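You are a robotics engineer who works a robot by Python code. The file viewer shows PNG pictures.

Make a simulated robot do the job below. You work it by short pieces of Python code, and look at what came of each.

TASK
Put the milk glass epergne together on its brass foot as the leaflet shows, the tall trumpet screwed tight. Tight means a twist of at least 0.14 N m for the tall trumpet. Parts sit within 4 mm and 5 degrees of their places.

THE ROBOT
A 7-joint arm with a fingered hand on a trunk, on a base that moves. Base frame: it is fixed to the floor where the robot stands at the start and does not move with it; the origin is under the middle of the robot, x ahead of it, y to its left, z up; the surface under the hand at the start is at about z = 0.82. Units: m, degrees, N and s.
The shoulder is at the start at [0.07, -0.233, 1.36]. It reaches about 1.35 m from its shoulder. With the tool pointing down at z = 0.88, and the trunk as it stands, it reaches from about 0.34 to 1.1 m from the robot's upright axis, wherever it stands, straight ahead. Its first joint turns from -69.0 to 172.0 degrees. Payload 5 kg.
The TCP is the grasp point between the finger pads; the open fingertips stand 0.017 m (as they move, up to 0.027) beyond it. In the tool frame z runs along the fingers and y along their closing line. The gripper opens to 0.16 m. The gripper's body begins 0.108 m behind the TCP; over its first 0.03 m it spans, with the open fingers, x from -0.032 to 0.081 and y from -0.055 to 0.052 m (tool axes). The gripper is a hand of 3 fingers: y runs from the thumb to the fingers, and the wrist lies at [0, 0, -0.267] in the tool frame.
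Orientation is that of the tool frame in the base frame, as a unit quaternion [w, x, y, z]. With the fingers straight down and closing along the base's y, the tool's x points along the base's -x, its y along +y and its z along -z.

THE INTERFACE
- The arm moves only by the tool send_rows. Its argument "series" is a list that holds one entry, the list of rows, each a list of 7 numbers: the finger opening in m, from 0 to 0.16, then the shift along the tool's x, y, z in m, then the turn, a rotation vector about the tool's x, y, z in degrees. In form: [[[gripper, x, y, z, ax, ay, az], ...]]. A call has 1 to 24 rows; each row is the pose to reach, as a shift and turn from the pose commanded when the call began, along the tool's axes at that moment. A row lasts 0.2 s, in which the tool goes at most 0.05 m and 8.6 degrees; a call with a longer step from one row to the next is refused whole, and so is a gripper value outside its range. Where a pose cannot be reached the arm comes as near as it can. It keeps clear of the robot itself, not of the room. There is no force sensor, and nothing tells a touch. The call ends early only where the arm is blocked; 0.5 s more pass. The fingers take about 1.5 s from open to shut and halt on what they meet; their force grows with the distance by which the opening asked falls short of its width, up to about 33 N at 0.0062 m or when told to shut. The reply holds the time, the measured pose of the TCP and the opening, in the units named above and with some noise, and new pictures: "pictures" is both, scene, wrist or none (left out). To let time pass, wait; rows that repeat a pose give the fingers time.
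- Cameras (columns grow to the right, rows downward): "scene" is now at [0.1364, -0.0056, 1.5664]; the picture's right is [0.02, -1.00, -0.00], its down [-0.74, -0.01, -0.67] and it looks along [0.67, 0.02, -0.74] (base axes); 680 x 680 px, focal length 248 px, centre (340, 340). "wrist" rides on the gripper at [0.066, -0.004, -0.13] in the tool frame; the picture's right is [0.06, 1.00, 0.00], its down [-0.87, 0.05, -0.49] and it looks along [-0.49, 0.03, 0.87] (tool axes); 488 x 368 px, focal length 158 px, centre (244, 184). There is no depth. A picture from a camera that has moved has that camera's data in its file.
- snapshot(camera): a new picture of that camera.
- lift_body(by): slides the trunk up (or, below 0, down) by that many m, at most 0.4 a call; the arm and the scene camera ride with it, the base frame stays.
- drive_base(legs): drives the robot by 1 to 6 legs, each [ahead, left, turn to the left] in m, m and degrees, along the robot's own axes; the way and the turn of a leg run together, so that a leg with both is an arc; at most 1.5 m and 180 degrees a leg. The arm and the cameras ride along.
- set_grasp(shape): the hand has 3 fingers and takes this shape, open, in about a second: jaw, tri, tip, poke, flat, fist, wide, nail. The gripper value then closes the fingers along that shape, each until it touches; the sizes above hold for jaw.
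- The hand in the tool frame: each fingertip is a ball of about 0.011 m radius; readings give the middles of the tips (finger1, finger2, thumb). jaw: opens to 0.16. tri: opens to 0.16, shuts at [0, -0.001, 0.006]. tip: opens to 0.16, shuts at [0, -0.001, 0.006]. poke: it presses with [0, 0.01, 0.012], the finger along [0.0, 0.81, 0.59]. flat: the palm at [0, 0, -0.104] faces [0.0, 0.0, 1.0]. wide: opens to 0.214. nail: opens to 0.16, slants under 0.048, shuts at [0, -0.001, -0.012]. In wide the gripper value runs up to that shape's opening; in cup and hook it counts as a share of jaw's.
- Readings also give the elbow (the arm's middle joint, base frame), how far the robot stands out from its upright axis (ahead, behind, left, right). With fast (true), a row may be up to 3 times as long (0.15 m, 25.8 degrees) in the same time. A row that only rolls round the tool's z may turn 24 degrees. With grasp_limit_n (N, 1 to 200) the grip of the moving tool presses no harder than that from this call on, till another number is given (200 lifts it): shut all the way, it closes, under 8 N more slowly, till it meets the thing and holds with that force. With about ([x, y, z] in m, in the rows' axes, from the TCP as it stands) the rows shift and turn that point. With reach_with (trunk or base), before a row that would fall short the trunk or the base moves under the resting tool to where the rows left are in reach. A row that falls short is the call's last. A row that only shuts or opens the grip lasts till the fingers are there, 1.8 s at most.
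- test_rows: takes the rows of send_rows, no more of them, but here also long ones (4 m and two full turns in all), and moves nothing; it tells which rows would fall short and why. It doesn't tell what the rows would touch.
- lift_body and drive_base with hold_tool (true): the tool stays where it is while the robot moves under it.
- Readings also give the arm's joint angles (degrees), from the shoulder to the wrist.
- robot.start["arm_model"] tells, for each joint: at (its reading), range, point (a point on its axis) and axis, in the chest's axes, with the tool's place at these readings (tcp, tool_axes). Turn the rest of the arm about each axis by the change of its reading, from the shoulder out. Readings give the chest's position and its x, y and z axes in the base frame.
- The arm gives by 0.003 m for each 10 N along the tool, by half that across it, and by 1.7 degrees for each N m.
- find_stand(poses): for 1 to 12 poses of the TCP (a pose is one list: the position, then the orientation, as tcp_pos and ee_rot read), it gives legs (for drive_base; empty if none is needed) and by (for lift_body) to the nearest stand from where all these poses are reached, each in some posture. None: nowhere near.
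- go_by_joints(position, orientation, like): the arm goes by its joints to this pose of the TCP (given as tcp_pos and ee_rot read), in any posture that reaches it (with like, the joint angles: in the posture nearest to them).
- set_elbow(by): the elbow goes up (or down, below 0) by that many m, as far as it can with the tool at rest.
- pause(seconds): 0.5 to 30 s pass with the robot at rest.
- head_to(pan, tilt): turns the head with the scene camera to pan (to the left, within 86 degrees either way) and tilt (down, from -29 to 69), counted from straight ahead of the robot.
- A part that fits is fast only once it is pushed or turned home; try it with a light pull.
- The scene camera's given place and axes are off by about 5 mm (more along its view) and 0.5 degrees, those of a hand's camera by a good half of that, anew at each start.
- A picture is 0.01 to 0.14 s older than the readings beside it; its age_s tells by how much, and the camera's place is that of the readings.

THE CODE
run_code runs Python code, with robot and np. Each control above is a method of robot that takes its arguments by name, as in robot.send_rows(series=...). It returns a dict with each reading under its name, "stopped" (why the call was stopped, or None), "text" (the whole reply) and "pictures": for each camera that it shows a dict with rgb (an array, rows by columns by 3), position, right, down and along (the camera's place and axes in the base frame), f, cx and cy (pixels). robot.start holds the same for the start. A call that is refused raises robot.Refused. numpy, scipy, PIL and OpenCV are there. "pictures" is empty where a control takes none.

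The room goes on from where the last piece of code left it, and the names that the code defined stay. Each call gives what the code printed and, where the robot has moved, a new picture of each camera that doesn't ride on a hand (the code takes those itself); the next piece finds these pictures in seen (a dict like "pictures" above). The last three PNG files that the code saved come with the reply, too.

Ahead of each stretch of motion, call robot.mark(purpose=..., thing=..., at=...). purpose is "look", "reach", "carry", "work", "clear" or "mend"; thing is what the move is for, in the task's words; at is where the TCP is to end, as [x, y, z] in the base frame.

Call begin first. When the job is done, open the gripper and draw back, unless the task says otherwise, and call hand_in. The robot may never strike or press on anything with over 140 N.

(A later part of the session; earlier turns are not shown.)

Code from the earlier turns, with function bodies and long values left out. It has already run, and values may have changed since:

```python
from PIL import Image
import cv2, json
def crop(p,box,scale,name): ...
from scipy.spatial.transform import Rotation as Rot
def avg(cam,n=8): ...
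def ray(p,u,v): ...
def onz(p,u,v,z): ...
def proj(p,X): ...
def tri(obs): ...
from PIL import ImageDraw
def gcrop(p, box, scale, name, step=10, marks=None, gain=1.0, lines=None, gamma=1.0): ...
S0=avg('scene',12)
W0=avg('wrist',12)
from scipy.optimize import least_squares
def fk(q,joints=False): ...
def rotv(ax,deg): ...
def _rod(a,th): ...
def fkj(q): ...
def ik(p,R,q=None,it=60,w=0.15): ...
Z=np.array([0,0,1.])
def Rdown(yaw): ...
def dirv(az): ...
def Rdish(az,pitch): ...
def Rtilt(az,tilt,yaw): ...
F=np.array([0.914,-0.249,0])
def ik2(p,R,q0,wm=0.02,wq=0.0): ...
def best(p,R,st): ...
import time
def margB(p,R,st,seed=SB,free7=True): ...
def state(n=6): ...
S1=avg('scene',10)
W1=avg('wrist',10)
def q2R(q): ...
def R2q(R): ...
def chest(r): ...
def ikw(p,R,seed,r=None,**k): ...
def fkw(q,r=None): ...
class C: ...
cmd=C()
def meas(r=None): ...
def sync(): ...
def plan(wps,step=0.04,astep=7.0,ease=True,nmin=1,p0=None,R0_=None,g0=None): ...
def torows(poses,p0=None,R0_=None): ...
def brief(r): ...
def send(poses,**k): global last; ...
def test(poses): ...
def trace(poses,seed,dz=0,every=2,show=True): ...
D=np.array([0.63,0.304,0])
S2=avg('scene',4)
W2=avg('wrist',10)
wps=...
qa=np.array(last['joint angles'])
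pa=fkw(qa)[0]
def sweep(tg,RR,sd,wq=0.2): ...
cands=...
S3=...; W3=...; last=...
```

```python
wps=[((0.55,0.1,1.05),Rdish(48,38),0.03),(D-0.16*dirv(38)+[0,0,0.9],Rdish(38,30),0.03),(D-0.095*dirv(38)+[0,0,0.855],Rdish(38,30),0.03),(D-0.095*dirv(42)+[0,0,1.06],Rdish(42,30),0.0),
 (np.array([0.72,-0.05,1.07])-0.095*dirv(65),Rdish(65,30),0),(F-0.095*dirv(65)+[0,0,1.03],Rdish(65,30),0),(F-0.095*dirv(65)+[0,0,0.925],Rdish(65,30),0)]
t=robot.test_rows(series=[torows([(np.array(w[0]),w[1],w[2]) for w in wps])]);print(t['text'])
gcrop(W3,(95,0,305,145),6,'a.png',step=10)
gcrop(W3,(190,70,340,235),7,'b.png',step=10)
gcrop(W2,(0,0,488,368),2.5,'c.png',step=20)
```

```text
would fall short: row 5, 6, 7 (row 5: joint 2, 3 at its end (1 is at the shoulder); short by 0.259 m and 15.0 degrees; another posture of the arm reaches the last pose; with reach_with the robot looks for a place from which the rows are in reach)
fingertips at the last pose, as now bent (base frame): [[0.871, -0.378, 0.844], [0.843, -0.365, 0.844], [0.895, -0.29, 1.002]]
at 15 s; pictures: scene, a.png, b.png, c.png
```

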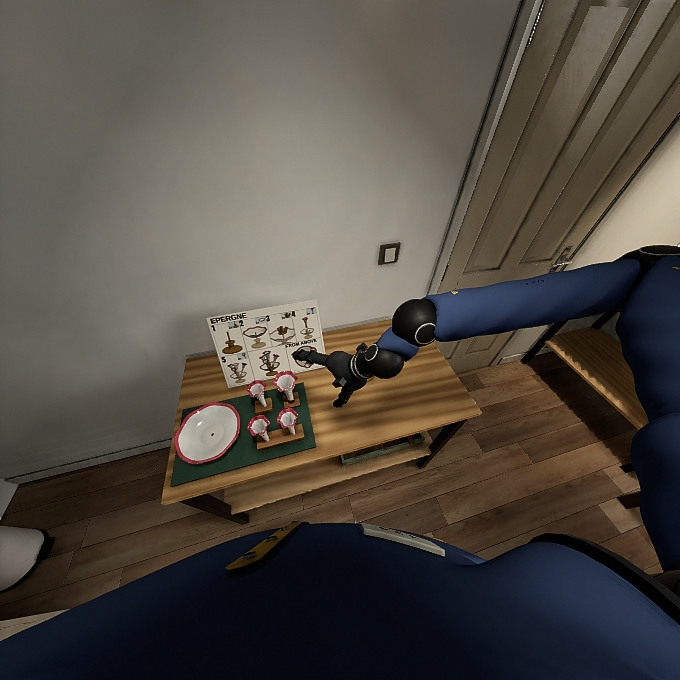

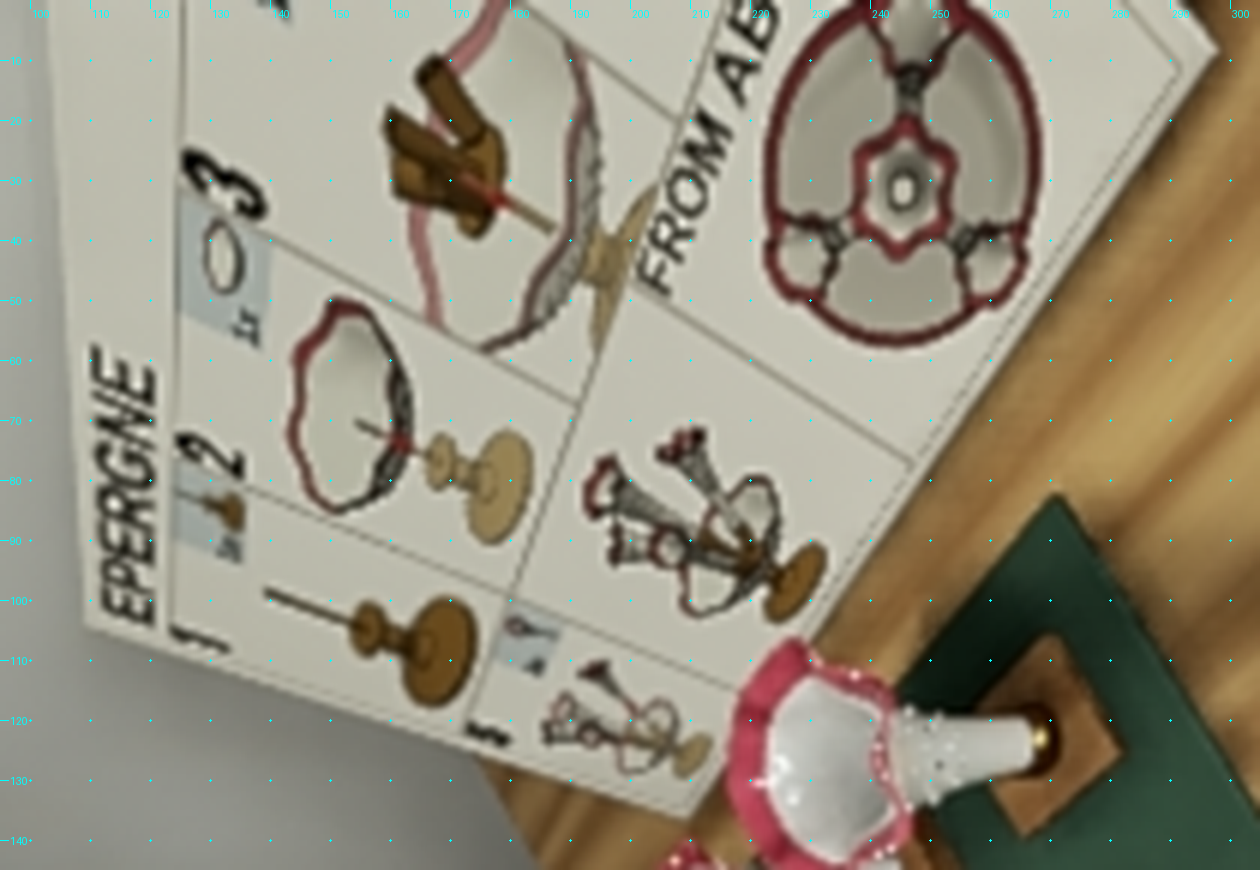

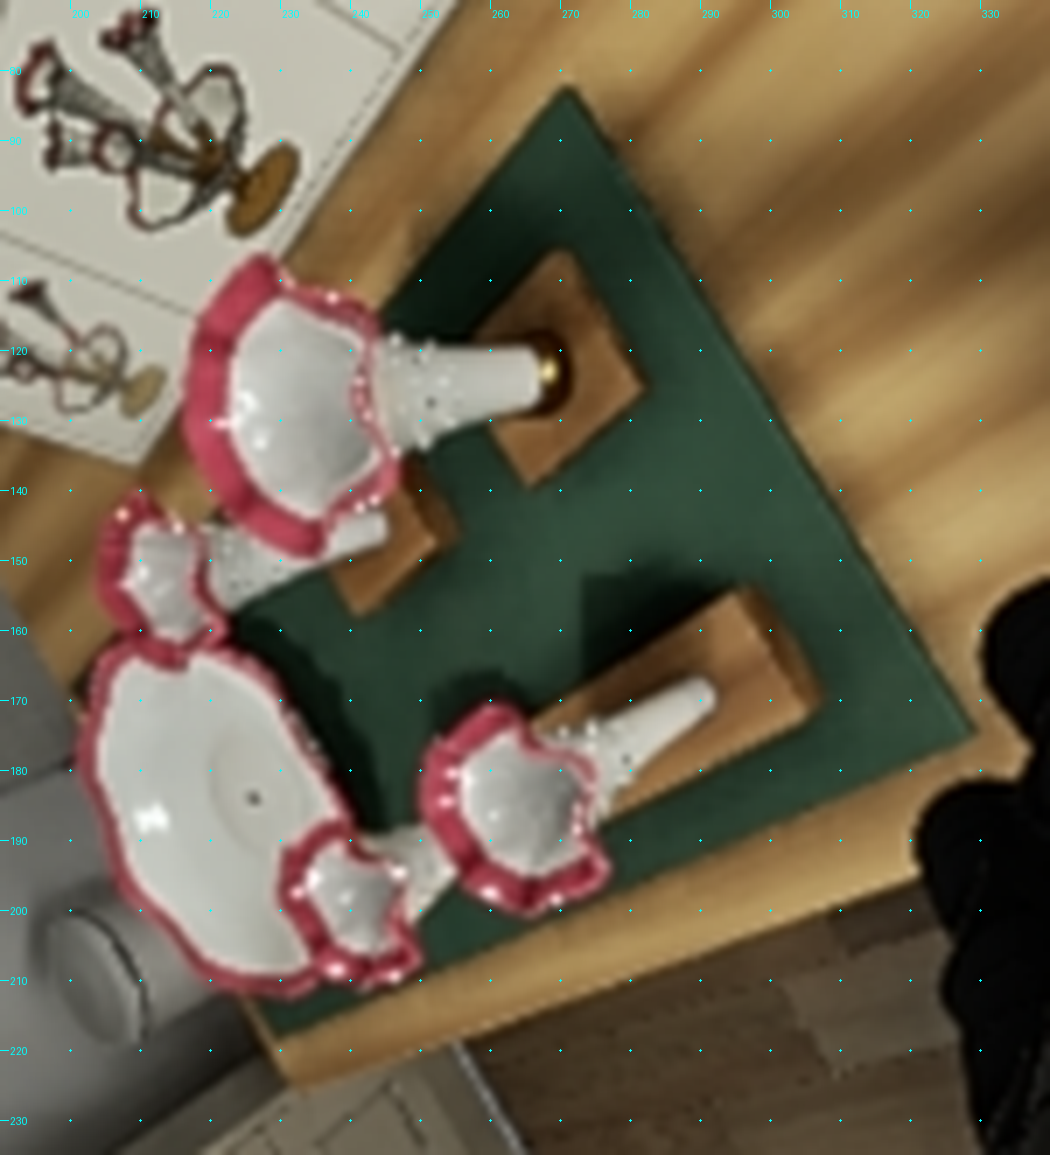

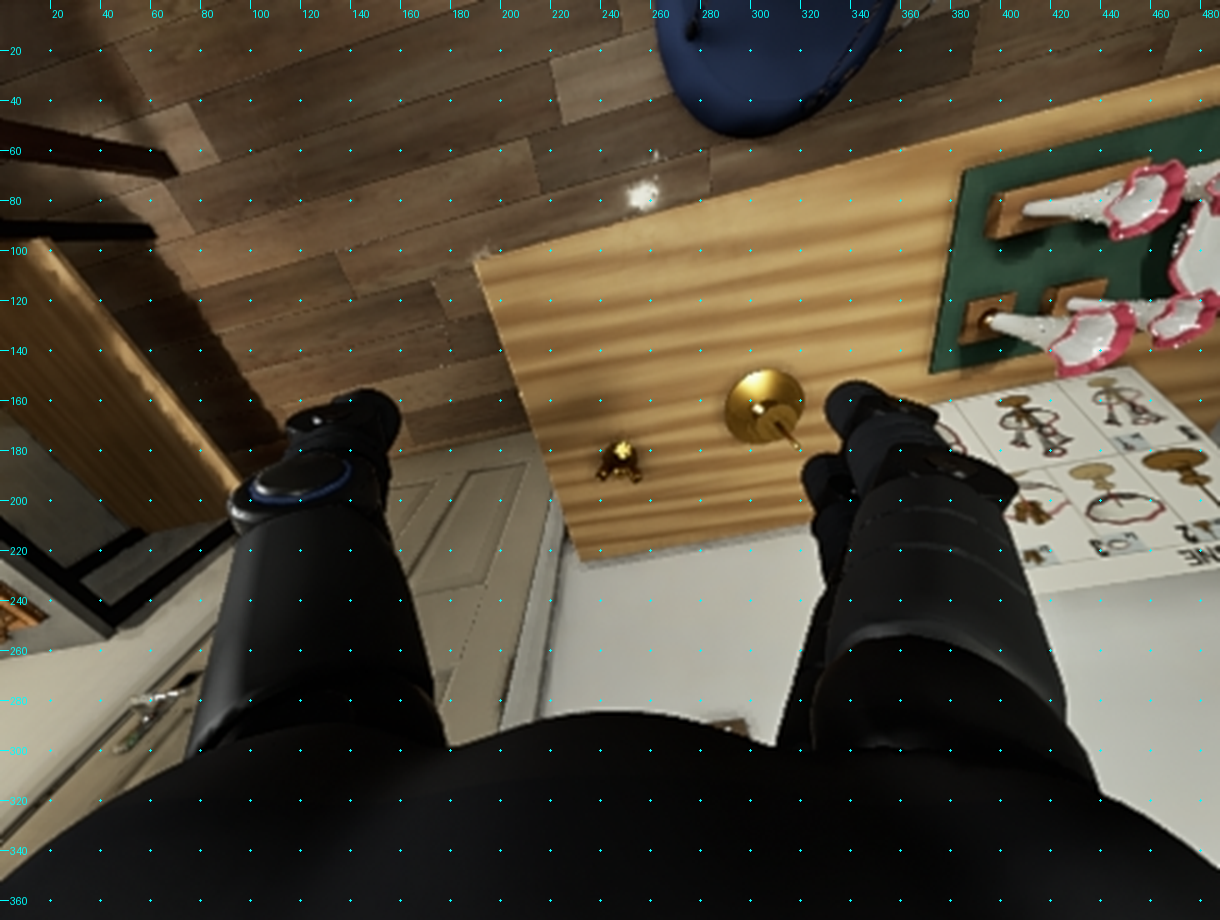

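```python
from scipy.ndimage import map_coordinates
V={}
def addview(name,p,kind,r=None):
    p['kind']=kind;p['name']=name
    p['p0']=p['position'].copy()
    M=np.array([p['right'],p['down'],p['along']]).T
    U,_,Vt=np.linalg.svd(M);p['M0']=U@Vt
    p['dv']=np.zeros(6);p['r']=r
    V[name]=p;return p
for n,p in dict(S0=S0,S1=S1,S2=S2,S3=S3).items(): addview(n,p,'S')
for n,p in dict(W0=W0,W1=W1,W2=W2,W3=W3).items(): addview(n,p,'W')
CAL={'S':np.zeros(8),'W':np.zeros(8)}
def setcam(p,cal=None,dv=None):
    cal=CAL[p['kind']] if cal is None else cal;dv=p['dv'] if dv is None else dv
    M=p['M0']@Rot.from_rotvec(cal[:3]+dv[:3]).as_matrix()
    p['position']=p['p0']+p['M0']@(cal[3:6]+dv[3:6]);p['right'],p['down'],p['along']=M.T
    p.setdefault('f0',p['f']);p['f']=p['f0']*(1+cal[6])
pts_obs={
'matFR':[('S0',364,385.3),('W0',344.3,123.6),('S1',312,428.3),('W1',438.5,57.8),('W2',384.5,68),('W3',329.3,174.5)],
'matBR':[('S0',342.8,329.6),('S1',298.3,359.2),('W1',408,165),('W2',371.5,149.2),('W3',271.2,82.2)],
'lTL':[('S0',249.3,256.8),('S1',185.8,280.8),('W3',109,104.3)],
'lBR':[('S0',365.5,316),('S1',325.7,341.8),('W3',298.2,8.2)],
'lBL':[('S0',267,335),('S1',213.3,365.2),('W3',209.8,136.3),('W2',451.5,146.3)],
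'hole':[('S0',256.3,373.7),('S1',192,414.4),('W3',226.1,183.8)],
'rod':[('S0',407.2,292.5),('W0',271.6,246),('S1',366.9,319),('W2',320,179)],
'tFR':[('S0',528.5,356.5),('W0',126,159.5),('W1',171,108.5),('W2',189.5,104.3)],
}
names=list(pts_obs)
X0=np.array([tri([(V[v],u,w) for v,u,w in pts_obs[n]])[0] for n in names])
def fres(x):
    cs={'S':np.r_[x[:6],0,0],'W':np.r_[x[6:12],0,0]}
    for p in V.values(): setcam(p,cs[p['kind']])
    X=x[12:].reshape(-1,3);o=[]
    for i,n in enumerate(names):
        for v,u,w in pts_obs[n]: o+=list((proj(V[v],X[i])-(u,w))/0.5)
    return np.r_[o,x[:3]/0.009,x[3:6]/0.006,x[6:9]/0.005,x[9:12]/0.003]
r_=least_squares(fres,np.r_[np.zeros(12),X0.ravel()]);fres(r_.x)
CAL['S'][:6]=r_.x[:6];CAL['W'][:6]=r_.x[6:12]
print(np.degrees(r_.x[:3]),r_.x[3:6],np.degrees(r_.x[6:9]),r_.x[9:12])
for n,X in zip(names,r_.x[12:].reshape(-1,3)): print(n,X,[np.round(proj(V[v],X)-(u,w),1).tolist() for v,u,w in pts_obs[n]])
p,R=meas();print('cam in tool',R.T@(W3['p0']-p),R.T@W3['M0'])
```

```text
[-0.4184  0.1038 -0.2617] [-0.0006  0.0027  0.0055] [-0.0903 -0.0954 -0.1418] [ 0.0006  0.0021 -0.0011]
matFR [ 0.5864 -0.0768  0.819 ] [[-0.2, 0.4], [-0.2, 0.2], [0.2, 0.0], [0.2, 0.2], [0.1, -0.2], [0.2, -0.1]]
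matBR [ 0.8447 -0.0016  0.8237] [[0.1, 0.5], [0.1, -0.2], [-0.0, 0.2], [0.1, 0.0], [-0.0, 0.1]]
lTL [0.9541 0.3432 1.087 ] [[-0.3, -0.1], [0.3, 0.2], [-0.1, 0.1]]
lBR [ 0.9316 -0.0985  0.8231] [[-0.0, 0.1], [0.1, 0.0], [-0.1, -0.0]]
lBL [0.8133 0.3065 0.8215] [[-0.2, -0.1], [0.0, -0.3], [-0.1, 0.0], [-0.2, -0.4]]
hole [0.6173 0.2978 0.8338] [[0.1, 0.1], [-0.1, -0.1], [0.1, 0.0]]
rod [ 0.9176 -0.248   0.963 ] [[-0.1, 0.1], [0.3, 0.5], [-0.1, 0.0], [-0.5, -0.5]]
tFR [ 0.73   -0.7068  0.8162] [[0.0, -0.3], [0.1, -0.4], [0.0, -0.3], [-0.1, 0.6]]
cam in tool [ 0.0653 -0.0042 -0.13  ] [[ 0.0597 -0.869  -0.4912]
 [ 0.9982  0.0505  0.0319]
 [-0.0029 -0.4923  0.8704]]
at 15 s; pictures: none, as the robot has not moved
```

```python
PTS=dict(zip(names,r_.x[12:].reshape(-1,3)))
def rectify(p,O,ex,ey,w,h,res=0.0004):
    xs=np.arange(0,w,res);ys=np.arange(0,h,res)
    X=O+xs[None,:,None]*ex+ys[:,None,None]*ey
    uv=proj(p,X)-0.5
    return cv2.remap(p['rgb'],uv[...,0].astype(np.float32),uv[...,1].astype(np.float32),cv2.INTER_CUBIC)
ex=PTS['lBR']-PTS['lBL'];ey=PTS['lBL']-PTS['lTL'];lw,lh=np.linalg.norm(ex),np.linalg.norm(ey);ex/=lw;ey/=lh;print(lw,lh,ex,ey,ex@ey)
Image.fromarray(rectify(W3,PTS['lTL'],ex,ey,lw,lh,0.00033)).save('a.png')
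Image.fromarray(rectify(S0,PTS['lTL'],ex,ey,lw,lh,0.0005)).save('b.png')
psi=16.2;nT=dirv(psi);tT=dirv(psi+90)
for n in names: print(n,PTS[n]@nT,PTS[n]@tT,PTS[n][2])
Image.fromarray(rectify(S1,1.15*nT+0.35*tT+[0,0,0.82],-tT,-nT,1.3,0.7,0.001)).save('c.png')
```

```text
0.42192966057020204 0.3027551622175214 [ 0.2805 -0.9598  0.0038] [-0.4651 -0.1213 -0.8769] -0.017418460462223454
matFR 0.5417010259598156 -0.23734782995648412 0.8190082095283692
matBR 0.8107325236302176 -0.2371748314158575 0.8237155660725838
lTL 1.0119381847196298 0.06340529650545844 1.086984861449348
lBR 0.8671385268052066 -0.354491605928138 0.8231090416589102
lBL 0.8664788004016429 0.06743444336452796 0.8214928243959216
hole 0.6758789172192531 0.11371216478006611 0.8337586762548417
rod 0.811975569070726 -0.4941712802452235 0.9630012454093819
tFR 0.5038676359024856 -0.8824147605977198 0.8161679872477279
at 15 s; pictures: a.png, b.png, c.png
```

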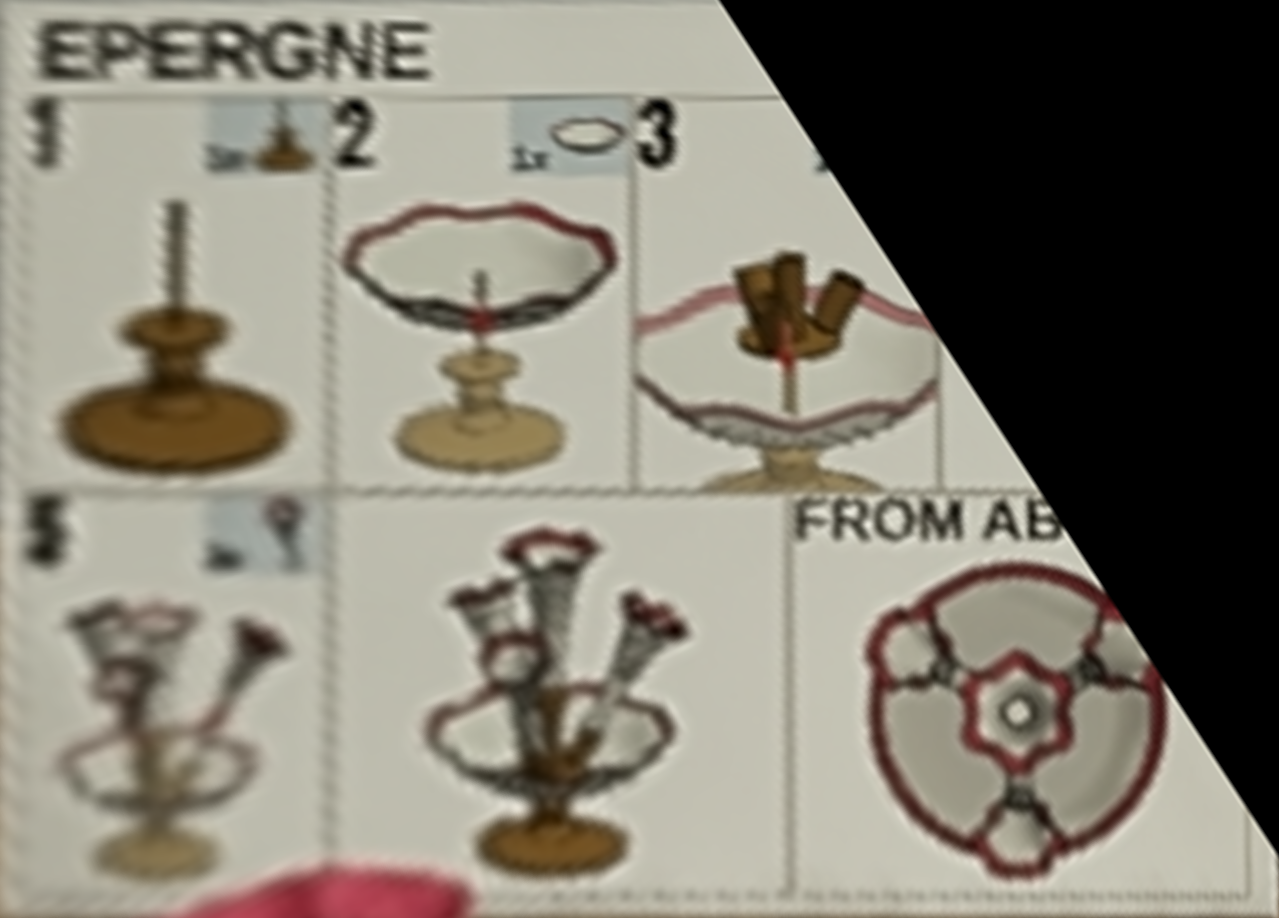

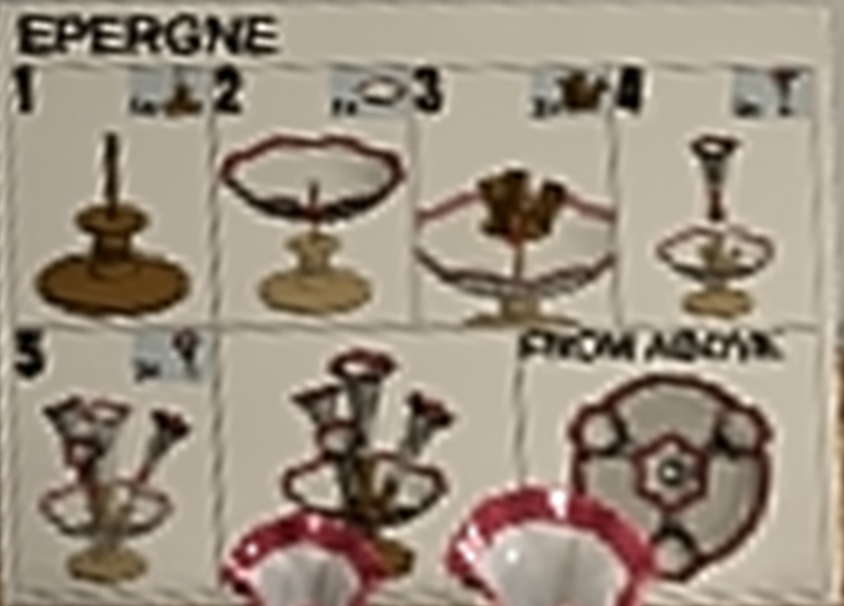

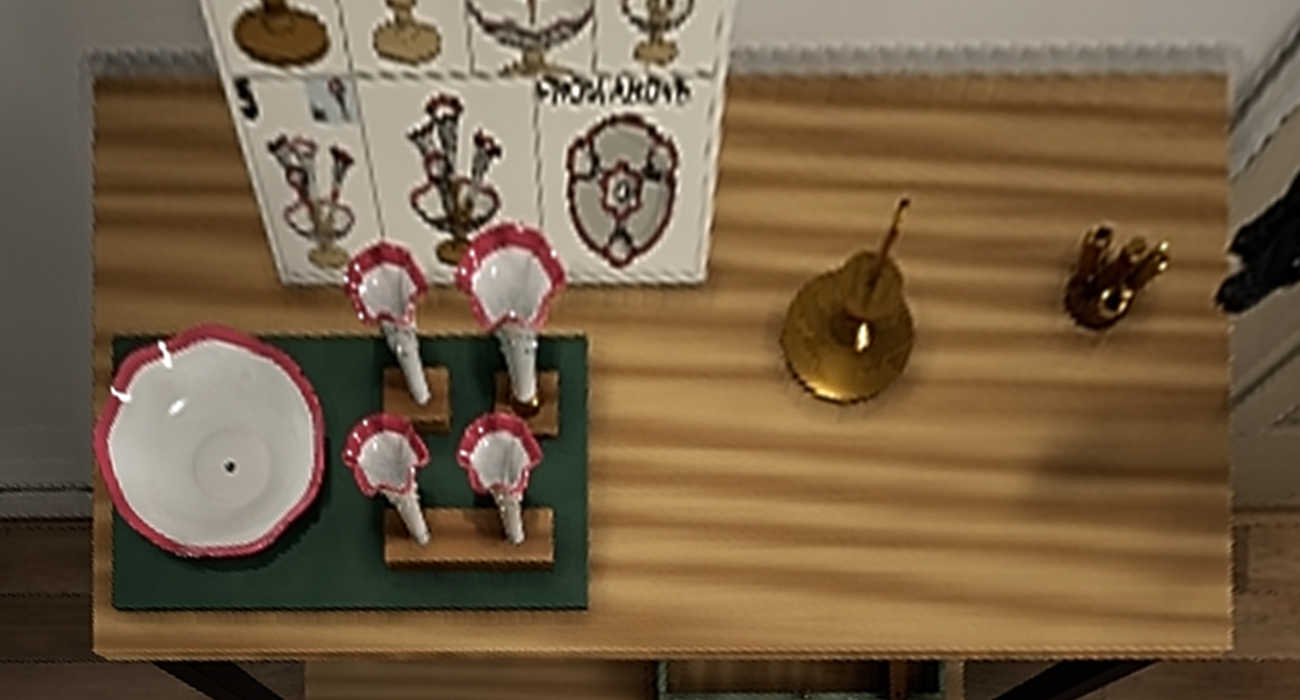

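```python
def chan(p,c):
    k='ch_'+c
    if k not in p:
        a=p['f32']
        p[k]={'gray':a.mean(2),'R':a[...,0],'G':a[...,1],'B':a[...,2],'RB':a[...,0]-a[...,2],'RG':a[...,0]-a[...,1]}[c].copy()
    return p[k]
def samp(img,uv): return map_coordinates(img,[uv[...,1]-0.5,uv[...,0]-0.5],order=1,mode='nearest')
def findedge(p,uv,nrm,c,pol,rng=2.5,tw=1.0,ridge=False):
    """returns offset along nrm, strength. pol +1: brighter along +nrm, 0 either"""
    img=chan(p,c);ss=np.arange(-rng-1.5,rng+1.51,0.25);tn=np.stack([-nrm[:,1],nrm[:,0]],1)
    ts=np.linspace(-tw,tw,5)
    P=uv[:,None,None,:]+ss[None,:,None,None]*nrm[:,None,None,:]+ts[None,None,:,None]*tn[:,None,None,:]
    pr=samp(img,P).mean(2)
    if ridge: g=(pr[:,12:]+pr[:,:-12])/2-pr[:,6:-6]
    else:
        g=(pr[:,9:-3]+pr[:,8:-4]-pr[:,3:-9]-pr[:,4:-8])/2
        g=g*pol if pol else np.abs(g)
    s=ss[6:-6];i=np.argmax(g,1);ii=np.clip(i,1,len(s)-2);k=np.arange(len(uv))
    gm=g[k,i]
    w=np.clip(g-0.6*gm[:,None],0,None)*(np.abs(s[None]-s[i][:,None])<=1.26)
    off=(w*s).sum(1)/np.maximum(w.sum(1),1e-9)
    return off,np.where(i==ii,gm,0),pr
SP=dict(psi=16.2,zt=0.82,af=0.495,ab=1.075,br=-0.881,bl=0.256,ma0=0.542,ma1=0.812,mb0=-0.237,mb1=0.237,mt=0.003,mpsi=0,
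 la=0.867,lb=-0.144,lz=0.822,lpsi=0,ltilt=29,lw=0.42,lh=0.30,gy0=0.032,gy1=0.162,gx1=0.108,gx2=0.209,gx3=0.31,gx4=0.412,gx5=0.261,ez=0.0)
def segs(s,cam):
    n=dirv(s['psi']);t=dirv(s['psi']+90);o=[]
    def T(a,b,z): return a*n+b*t+np.array([0,0,z])
    ca,cb=cam@n,cam@t
    # (name,P0,P1,inward dir,channel,pol(brighter inward),ridge,minstrength,sigma)
    n2=dirv(s['psi']+s['mpsi']);t2=dirv(s['psi']+s['mpsi']+90)
    def M(a,b,z): return a*n2+b*t2+np.array([0,0,z])
    zt=s['zt'];zm=zt+s['mt']
    z=zt if ca<0.542 else zm; o.append(('mf',M(s['ma0'],s['mb0']+.01,z),M(s['ma0'],s['mb1']-.01,z),n,'R',-1,0,25,0.3))
    z=zt if ca>0.812 else zm; o.append(('mb',M(s['ma1'],s['mb0']+.01,z),M(s['ma1'],s['mb1']-.01,z),-n,'R',-1,0,25,0.3))
    z=zt if cb<-0.237 else zm; o.append(('mr',M(s['ma0']+.01,s['mb0'],z),M(s['ma1']-.01,s['mb0'],z),t,'R',-1,0,25,0.3))
    z=zt if cb>0.237 else zm; o.append(('ml',M(s['ma0']+.01,s['mb1'],z),M(s['ma1']-.01,s['mb1'],z),-t,'R',-1,0,20,0.3))
    ze=zt+s['ez']
    if ca>0.52: o.append(('tf',T(s['af'],s['br']+.02,ze),T(s['af'],s['bl']-.02,ze),n,'RB',1,0,12,0.5))
    o.append(('tb',T(s['ab'],s['br']+.02,ze),T(s['ab'],s['bl']-.02,ze),-n,'RB',1,0,12,0.5))
    o.append(('tr',T(s['af']+.02,s['br'],ze),T(s['ab']-.02,s['br'],ze),t,'RB',1,0,12,0.5))
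    o.append(('tl',T(s['af']+.02,s['bl'],ze),T(s['ab']-.02,s['bl'],ze),-t,'RB',1,0,12,0.5))
    ex=-dirv(s['psi']+s['lpsi']+90);tl=np.radians(s['ltilt']);ey=-(dirv(s['psi']+s['lpsi'])*np.sin(tl)+Z*np.cos(tl))
    O=T(s['la'],s['lb'],s['lz'])-ex*s['lw']/2-ey*s['lh']
    def L(x,y): return O+x*ex+y*ey
    w,h=s['lw'],s['lh']
    o.append(('lb',L(.01,h),L(w-.01,h),-ey,'B',1,0,30,0.4))
    o.append(('lr',L(w,0.2),L(w,h-.01),-ex,'B',1,0,30,0.5))
    o.append(('gy0',L(.14,s['gy0']),L(w-.015,s['gy0']),ey,'gray',1,1,6,0.4))
    o.append(('gy1',L(.03,s['gy1']),L(.22,s['gy1']),ey,'gray',1,1,6,0.4))
    o.append(('gx1',L(s['gx1'],.065),L(s['gx1'],.285),ex,'gray',1,1,6,0.4))
    o.append(('gx2',L(s['gx2'],.13),L(s['gx2'],.158),ex,'gray',1,1,6,0.4))
    o.append(('gx3',L(s['gx3'],.065),L(s['gx3'],.1),ex,'gray',1,1,6,0.4))
    o.append(('gx4',L(s['gx4'],.19),L(s['gx4'],.285),ex,'gray',1,1,6,0.5))
    o.append(('gx5',L(s['gx5'],.185),L(s['gx5'],.285),ex,'gray',1,1,6,0.4))
    return o
def measure(p,s,rng=2.5):
    H,W=p['rgb'].shape[:2];out={}
    for nm,P0,P1,inw,c,pol,ridge,mins,sig in segs(s,p['p0']):
        ts=np.linspace(0,1,400);X=P0+ts[:,None]*(P1-P0)
        ok=((X-p['position'])@p['along'])>0.03
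        uv=proj(p,X);ok&=(uv[:,0]>5)&(uv[:,0]<W-5)&(uv[:,1]>5)&(uv[:,1]<H-5)
        if ok.sum()<5: continue
        ts=ts[ok];uv=uv[ok];d=np.r_[0,np.cumsum(np.linalg.norm(np.diff(uv,axis=0),axis=1))]
        if d[-1]<4: continue
        ts=np.interp(np.arange(0,d[-1],3.0),d,ts);X=P0+ts[:,None]*(P1-P0);uv=proj(p,X)
        tn=proj(p,X+1e-4*(P1-P0))-uv;tn/=np.linalg.norm(tn,axis=1)[:,None];nr=np.stack([-tn[:,1],tn[:,0]],1)
        nr*=np.sign(((proj(p,X+1e-4*inw)-uv)*nr).sum(1))[:,None]
        off,st,pr=findedge(p,uv,nr,c,pol,rng,1.3,ridge)
        e=uv+off[:,None]*nr
        ci=np.stack([samp(p['f32'][...,k],e+2.2*nr) for k in range(3)],1);co=np.stack([samp(p['f32'][...,k],e-2.2*nr) for k in range(3)],1)
        wood=lambda c:(c[:,0]>c[:,1]*1.08)&(c[:,1]>c[:,2]*1.3)&(c[:,0]>60)&(c[:,0]<c[:,1]*1.7)
        pap=lambda c:(c.min(1)>110)&(c[:,0]<c[:,2]*1.35)
        g=st>mins
        if nm[0]=='m': g&=wood(co)&(ci[:,1]>ci[:,0]*1.05)&(ci[:,1]>14)
        elif nm[0]=='t': g&=wood(ci)&(co.max(1)>25)&((co.min(1)<150)|(nm=='tb'))&(co[:,0]<co[:,1]*1.7)
        elif nm[0]=='l': g&=pap(ci)&wood(co)
        else: g&=pap(ci)&pap(co)
        if g.sum()>=3: out[nm]=(ts[g],e[g],nr[g],sig)
    return out
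SK=list(SP)
SSIG=dict(mpsi=0.02,lpsi=2,ez=0.002,mt=0.002)
def bundle(views,iters=3,fit_scene=True,fit_cal=True,rng0=2.5,verbose=True):
    global SP
    for it in range(iters):
        for v in views: setcam(V[v])
        ms={v:measure(V[v],SP,rng0 if it==0 else 1.5) for v in views}
        s0=np.array([SP[k] for k in SK]);sc=np.array([1.0 if 'psi' in k or 'tilt' in k else 0.01 for k in SK])
        csc=np.array([.009]*3+[.006]*3+[0.001,1e-6]);wsc=np.array([.005]*3+[.003]*3+[0.001,1e-6]);vs=np.array([0.0012]*3+[0.0004]*3)
        x0=np.r_[np.zeros(len(SK)),CAL['S']/csc,CAL['W']/wsc,np.concatenate([V[v]['dv']/vs for v in views])]
        free=np.ones(len(x0),bool);free[:len(SK)]=fit_scene;free[len(SK):len(SK)+16]=fit_cal
        def f(xf,ret=False):
            x=x0.copy();x[free]=xf
            s=dict(zip(SK,s0+sc*x[:len(SK)]));k=len(SK);cs={'S':x[k:k+8]*csc,'W':x[k+8:k+16]*wsc};k+=16;o=[];det={}
            for i,v in enumerate(views):
                p=V[v];setcam(p,cs[p['kind']],x[k+6*i:k+6*i+6]*vs)
                for nm,P0,P1,*_ in segs(s,p['p0']):
                    if nm in ms[v]:
                        ts,e,nr,sig=ms[v][nm];d=((proj(p,P0+ts[:,None]*(P1-P0))-e)*nr).sum(1)
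                        det[v,nm]=d;d2=d/sig;d2=np.sign(d2)*np.sqrt(np.log1p(d2**2))
                        o.append(d2*min(1,np.sqrt(12/len(d))))
            pr=[s['mpsi']/0.02,s['lpsi']/2,s['ez']/0.002,(s['mt']-0.003)/0.002,(s['lw']-0.42)/0.005,(s['lh']-0.30)/0.005]
            if ret: return s,cs,x[k:].reshape(-1,6)*vs,det
            return np.r_[np.concatenate(o),x[len(SK):],pr,x[:len(SK)]*0.05]
        r=least_squares(f,x0[free],max_nfev=12)
        SP,cs,dv,det=f(r.x,True);CAL.update(cs)
        for v,d in zip(views,dv): V[v]['dv']=d
    for p in V.values(): setcam(p)
    if verbose:
        if fit_scene: print({k:round(float(v),4) for k,v in SP.items()})
        for k in 'SW': print(k,np.degrees(CAL[k][:3]),CAL[k][3:7]*1000)
        for v in views: print(v,np.round(np.degrees(V[v]['dv'][:3]),2),np.round(V[v]['dv'][3:]*1000,1),' '.join('%s:%d %.2f/%.2f'%(nm,len(d),np.median(d),d.std()) for (vv,nm),d in det.items() if vv==v))
t0=time.time();bundle(list(V));print(time.time()-t0)
```

```text
{'psi': 16.2798, 'zt': 0.8214, 'af': 0.5007, 'ab': 1.0793, 'br': -0.8832, 'bl': 0.2547, 'ma0': 0.5407, 'ma1': 0.8114, 'mb0': -0.2395, 'mb1': 0.2305, 'mt': 0.0069, 'mpsi': -0.0034, 'la': 0.8658, 'lb': -0.146, 'lz': 0.8261, 'lpsi': 0.1026, 'ltilt': 29.7483, 'lw': 0.42, 'lh': 0.3, 'gy0': 0.0316, 'gy1': 0.1618, 'gx1': 0.1092, 'gx2': 0.2093, 'gx3': 0.3096, 'gx4': 0.4106, 'gx5': 0.26, 'ez': -0.0011}
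S [-0.0989  0.0886 -0.2145] [ 0.0891  5.6255  6.7272 -0.1797]
W [-0.0939 -0.0887 -0.0556] [-0.7581  1.422  -1.4896  0.0078]
S0 [-0.01  0.02  0.  ] [0.1 0.1 0. ] mf:48 -0.01/0.05 mb:15 0.05/0.07 mr:14 0.00/0.06 ml:11 0.03/0.21 tb:37 -0.01/0.06 tr:26 0.03/0.11 tl:39 0.05/0.07 lb:18 0.05/0.10 lr:7 0.04/0.11 gy0:16 -0.07/0.30 gy1:9 -0.02/0.24 gx1:16 0.05/0.10 gx2:3 0.03/0.47 gx3:4 0.01/0.08 gx5:6 -0.09/0.19
S1 [0. 0. 0.] [ 0.  -0.  -0.1] mf:57 0.00/0.07 mb:20 0.03/0.07 mr:22 -0.01/0.09 ml:12 -0.03/0.07 tb:42 -0.04/0.05 tr:24 -0.06/0.09 tl:43 -0.05/0.05 lb:19 0.04/0.07 lr:8 -0.02/0.11 gy0:19 0.06/0.22 gy1:8 0.02/0.11 gx1:19 0.05/0.07 gx3:4 -0.17/0.07 gx4:5 0.02/0.12 gx5:7 -0.04/0.07
S2 [ 0.   -0.01 -0.  ] [-0.1  0.   0. ] mf:49 0.04/0.07 mb:17 0.08/0.07 mr:21 0.02/0.08 ml:12 -0.00/0.13 tb:40 -0.04/0.06 tr:33 -0.01/0.12 tl:42 -0.01/0.06 lb:18 -0.02/0.09 lr:7 0.05/0.08 gy0:14 -0.08/0.16 gy1:8 0.01/0.22 gx1:16 -0.01/0.02 gx3:3 0.02/0.05 gx5:7 0.01/0.06
S3 [ 0.   -0.01 -0.01] [-0. -0.  0.] mf:49 0.04/0.08 mb:17 0.04/0.09 mr:21 0.05/0.10 ml:12 0.05/0.12 tb:34 -0.02/0.20 tr:16 -0.03/0.10 tl:42 -0.01/0.05 lb:17 -0.01/0.08 lr:3 -0.09/0.11 gy0:14 -0.07/0.16 gy1:8 0.04/0.21 gx1:16 0.01/0.02 gx3:3 0.02/0.06 gx5:7 -0.00/0.06
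W0 [-0.04 -0.02  0.03] [ 0.1  0.2 -0. ] mf:46 0.01/0.06 mb:7 0.02/0.08 mr:9 0.03/0.11 tb:37 0.05/0.05 tr:23 -0.07/0.16 tl:13 0.05/0.06 lb:7 0.07/0.07 gy0:3 0.11/0.06 gy1:9 -0.19/0.25 gx1:18 -0.05/0.15 gx4:10 -0.03/0.03
W1 [ 0.03 -0.02  0.05] [-0.   0.1 -0.1] mf:14 0.02/0.11 mb:20 -0.06/0.18 mr:35 0.04/0.13 tb:33 0.05/0.05 tr:36 -0.04/0.14 lb:30 -0.05/0.06 gy0:14 -0.03/0.20 gy1:5 0.10/0.07 gx1:4 0.02/0.02 gx2:4 0.01/0.05 gx3:7 0.02/0.02 gx5:13 -0.00/0.03
W2 [ 0.02  0.02 -0.07] [-0.1 -0.1 -0.1] mf:33 -0.07/0.09 mb:14 -0.04/0.15 mr:26 -0.07/0.08 tb:36 -0.02/0.32 tr:37 0.18/0.14 lb:17 -0.02/0.08 gy0:18 -0.08/0.23 gy1:15 -0.11/0.35 gx1:23 -0.04/0.08 gx2:3 -0.05/0.63 gx5:9 0.02/0.11
W3 [-0.02  0.01 -0.01] [ 0.1 -0.1  0.2] mf:25 -0.01/0.14 mb:13 -0.10/0.06 mr:33 -0.01/0.17 tf:68 0.03/0.15 tl:21 -0.10/0.39 lb:40 -0.01/0.07 gy0:18 0.09/0.15 gy1:18 0.08/0.20 gx1:28 -0.07/0.08 gx2:5 0.00/0.03 gx5:15 0.04/0.03
19.083279609680176
at 15 s; pictures: none, as the robot has not moved
```

```python
def rgbat(p,uv): return np.stack([samp(p['f32'][...,k],uv) for k in range(3)],1)
isred=lambda c:(c[:,0]>c[:,1]*1.35)&(c[:,2]>c[:,1]*0.85)&(c[:,0]>60)
iswhite=lambda c:(c.min(1)>95)&(c[:,0]<c[:,1]*1.25)
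def cfit(model,par,free,views,sig,rngs=(3,2,1.5),prior=None,verbose=True):
    """model(par,p)-> list of (name,X(N,3),Xin(N,3),chan,pol,minstr,filter). X ordered along the curve."""
    par=dict(par)
    for rng in rngs:
        ms={}
        for v in views:
            p=V[v];H,W=p['rgb'].shape[:2]
            for nm,X,Xin,c,pol,mins,flt in model(par,p):
                uv=proj(p,X);tn=np.gradient(uv,axis=0);sp=np.linalg.norm(tn,axis=1);tn/=np.maximum(sp,1e-9)[:,None]
                nr=np.stack([-tn[:,1],tn[:,0]],1);dd=((proj(p,Xin)-uv)*nr).sum(1);nr*=np.sign(dd)[:,None]
                ok=np.isfinite(uv).all(1)&np.isfinite(nr).all(1);uv=np.nan_to_num(uv);nr=np.nan_to_num(nr)
                off,st,pr=findedge(p,uv,nr,c,pol,rng,0.7);e=uv+off[:,None]*nr
                g=ok&(st>mins)&(uv[:,0]>4)&(uv[:,0]<W-4)&(uv[:,1]>4)&(uv[:,1]<H-4)&(((X-p['position'])@p['along'])>0.02)
                if flt: g&=flt(p,e,nr)
                if g.sum()>=2: ms[v,nm]=(g,e[g],nr[g],np.sqrt(np.minimum(1,sp[g]/2)))
        x0=np.array([par[k] for k in free]);sc=np.array([sig[k] for k in free])
        def f(x,ret=False):
            q=dict(par);q.update(zip(free,x0+x*sc));o=[];det={}
            for v in views:
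                for nm,X,*_ in model(q,V[v]):
                    if (v,nm) in ms:
                        g,e,nr,w=ms[v,nm];d=np.nan_to_num(((proj(V[v],X[g])-e)*nr).sum(1));det[v,nm]=d
                        o.append(w*np.sign(d)*np.sqrt(np.log1p((d/0.35)**2)))
            if ret: return q,det
            pr=[(q[k]-m)/s for k,(m,s) in (prior or {}).items()]
            return np.r_[np.concatenate(o),x*0.3,pr]
        r=least_squares(f,np.zeros(len(free)),max_nfev=25);par,det=f(r.x,True)
    sd=np.sqrt(np.diag(np.linalg.inv(r.jac.T@r.jac)))*sc
    if verbose:
        print(' '.join('%s=%.4f(%.4f)'%(k,par[k],s) for k,s in zip(free,sd)),'cost',round(r.cost,1))
        print('  '+' '.join('%s/%s:%d %.2f/%.2f'%(v,nm,len(d),np.median(d),d.std()) for (v,nm),d in det.items()))
    par['_ms']=ms;par['_cost']=r.cost
    return par
def show(model,par,v,name,pad=12,size=1100,gamma=1.0,box=None):
    p=V[v];L=[proj(p,m[1]) for m in model(par,p)];L=[l[np.isfinite(l).all(1)] for l in L];A=np.vstack(L);H,W=p['rgb'].shape[:2]
    box=box or (int(max(0,A[:,0].min()-pad)),int(max(0,A[:,1].min()-pad)),int(min(W,A[:,0].max()+pad)),int(min(H,A[:,1].max()+pad)))
    sc=size/max(box[2]-box[0],box[3]-box[1])
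    gcrop(p,box,sc,name,step=0,gamma=gamma)
    im=Image.open(name);d=ImageDraw.Draw(im)
    for l in L:
        for u,w in l: x=(u-box[0])*sc;y=(w-box[1])*sc;d.ellipse([x-1,y-1,x+1,y+1],fill=(0,255,0))
    im.save(name)
def poseR(q): return Rot.from_rotvec(np.radians([q.get('rx',0),q.get('ry',0),0])).as_matrix()
TH=np.linspace(0,2*np.pi,160,endpoint=False)
def ring(q,r,h,A=0,n=8,B=0,th=TH):
    w=np.cos(n*(th-np.radians(q.get('ph',0))))
    L=np.stack([(r+B*w)*np.cos(th),(r+B*w)*np.sin(th),h+A*w],1)
    return L@poseR(q).T+[q['x'],q['y'],q['z']]
def dishmodel(q,p):
    n=q['n']
    fo=lambda p,e,nr:isred(rgbat(p,e+1.2*nr))&~isred(rgbat(p,e-2*nr))
    fi=lambda p,e,nr:isred(rgbat(p,e-1.2*nr))&iswhite(rgbat(p,e+2*nr))
    return [('out',ring(q,q['R'],q['h'],q['A'],n,q['B']),ring(q,q['R']-0.005,q['h'],q['A'],n,q['B']),'RG',1,12,fo),
            ('in',ring(q,q['R2'],q['h2'],q['A2'],n,q['B2']),ring(q,q['R2']-0.005,q['h2'],q['A2'],n,q['B2']),'G',1,20,fi)]
hx,hr=tri([(V[v],u,w) for v,u,w in pts_obs['hole']]);print(hx,hr)
dsig=dict(x=.005,y=.005,z=.005,R=.005,h=.01,A=.003,B=.002,R2=.005,h2=.01,A2=.003,B2=.002,ph=15,rx=5,ry=5)
outs=[]
for n in (7,8,9,10):
  for ph in (0,90/n):
    q=dict(x=hx[0],y=hx[1],z=0.828,R=0.105,h=0.055,A=0.001,B=0,R2=0.097,h2=0.048,A2=0.001,B2=0,ph=ph,n=n)
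    q=cfit(dishmodel,q,['x','y','R','h','A','R2','h2','A2','ph'],['S0','S1','S2','W0','W3'],dsig,rngs=(4,3,2),verbose=False);outs.append(q);print(n,ph,round(q['_cost'],1),{k:round(float(v),4) for k,v in q.items() if k[0]!='_'})
```

```text
[0.6186 0.296  0.8362] [array([ 0.1, -0. ]), array([-0.2, -0.1]), array([ 0.1, -0. ])]
7 0 289.7 {'x': 0.6177, 'y': 0.2944, 'z': 0.828, 'R': 0.1071, 'h': 0.0463, 'A': 0.0011, 'B': 0.0, 'R2': 0.0959, 'h2': 0.0428, 'A2': 0.0006, 'B2': 0.0, 'ph': 14.0317, 'n': 7.0}
7 12.857142857142858 289.2 {'x': 0.6177, 'y': 0.2944, 'z': 0.828, 'R': 0.1071, 'h': 0.0464, 'A': 0.0011, 'B': 0.0, 'R2': 0.0959, 'h2': 0.0428, 'A2': 0.0006, 'B2': 0.0, 'ph': 14.1596, 'n': 7.0}
8 0 142.5 {'x': 0.6179, 'y': 0.2946, 'z': 0.828, 'R': 0.1075, 'h': 0.0449, 'A': -0.0037, 'B': 0.0, 'R2': 0.096, 'h2': 0.0423, 'A2': -0.0026, 'B2': 0.0, 'ph': -6.306, 'n': 8.0}
8 11.25 142.5 {'x': 0.6179, 'y': 0.2946, 'z': 0.828, 'R': 0.1075, 'h': 0.0449, 'A': 0.0037, 'B': 0.0, 'R2': 0.096, 'h2': 0.0423, 'A2': 0.0026, 'B2': 0.0, 'ph': 16.194, 'n': 8.0}
9 0 276.6 {'x': 0.6175, 'y': 0.2941, 'z': 0.828, 'R': 0.107, 'h': 0.0471, 'A': -0.0017, 'B': 0.0, 'R2': 0.0959, 'h2': 0.0432, 'A2': -0.0007, 'B2': 0.0, 'ph': 0.0258, 'n': 9.0}
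9 10.0 280.1 {'x': 0.6175, 'y': 0.2941, 'z': 0.828, 'R': 0.107, 'h': 0.047, 'A': 0.0017, 'B': 0.0, 'R2': 0.0959, 'h2': 0.0432, 'A2': 0.0007, 'B2': 0.0, 'ph': 20.0302, 'n': 9.0}
10 0 281.3 {'x': 0.6177, 'y': 0.2944, 'z': 0.828, 'R': 0.1074, 'h': 0.0459, 'A': -0.0012, 'B': 0.0, 'R2': 0.096, 'h2': 0.0428, 'A2': -0.001, 'B2': 0.0, 'ph': 4.7678, 'n': 10.0}
10 9.0 281.3 {'x': 0.6177, 'y': 0.2944, 'z': 0.828, 'R': 0.1074, 'h': 0.0459, 'A': 0.0012, 'B': 0.0, 'R2': 0.096, 'h2': 0.0428, 'A2': 0.001, 'B2': 0.0, 'ph': 22.7656, 'n': 10.0}
at 15 s; pictures: none, as the robot has not moved
```

```python
DP=cfit(dishmodel,outs[3],['x','y','R','h','A','B','R2','h2','A2','B2','ph'],['S0','S1','S2','W0','W3'],dsig,rngs=(2,1.5))
show(dishmodel,DP,'S1','a.png');show(dishmodel,DP,'W3','b.png')
D=np.array([DP['x'],DP['y'],0]);F=np.array([0.917,-0.25,0])
def tw(wps,n=None):
    t=robot.test_rows(series=[torows([(np.array(w[0],float),w[1],w[2]) for w in wps])]);print(t['text'].split('\n')[0]);return t
for az in (38,30,45):
  for zz in (1.06,1.1):
    wps=[((0.55,0.1,1.05),Rdish(48,38),0.03),(D-0.16*dirv(az)+[0,0,0.9],Rdish(az,30),0.03),(D-0.095*dirv(az)+[0,0,0.865],Rdish(az,30),0.03),(D-0.095*dirv(55)+[0,0,zz],Rdish(55,30),0.0),
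 (np.array([0.66,0.15,zz])-0.095*dirv(65),Rdish(65,30),0),(np.array([0.72,-0.05,zz])-0.095*dirv(65),Rdish(65,30),0),(F-0.095*dirv(65)+[0,0,1.03],Rdish(65,30),0),(F-0.095*dirv(65)+[0,0,0.925],Rdish(65,30),0)]
    print(az,zz,end=' ');tw(wps)
```

```text
x=0.6179(0.0001) y=0.2947(0.0002) R=0.1075(0.0001) h=0.0449(0.0002) A=0.0037(0.0002) B=0.0002(0.0001) R2=0.0960(0.0001) h2=0.0422(0.0002) A2=0.0026(0.0002) B2=0.0000(0.0001) ph=16.2051(0.2737) cost 130.5
  S0/out:160 0.05/0.23 S0/in:158 -0.02/0.16 S1/out:158 -0.07/0.26 S1/in:157 -0.04/0.13 S2/out:160 0.02/0.21 S2/in:160 -0.03/0.10 W0/out:66 -0.06/0.36 W0/in:56 0.12/0.23 W3/out:114 0.73/0.29 W3/in:114 0.11/0.27
38 1.06 every row is in reach
38 1.1 every row is in reach
30 1.06 every row is in reach
30 1.1 every row is in reach
45 1.06 would fall short: row 3, 4, 5, 6, 7, 8 (row 3: joint 2, 5 at its end (1 is at the shoulder); short by 0.067 m and 0.0 degrees; another posture of the arm reaches the last pose; with reach_with the robot looks for a place from which the rows are in reach)
45 1.1 would fall short: row 3, 4, 5 (row 3: joint 2, 5 at its end (1 is at the shoulder); short by 0.067 m and 0.0 degrees; another posture of the arm reaches the last pose; with reach_with the robot looks for a place from which the rows are in reach)
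at 15 s; pictures: scene, a.png, b.png
```

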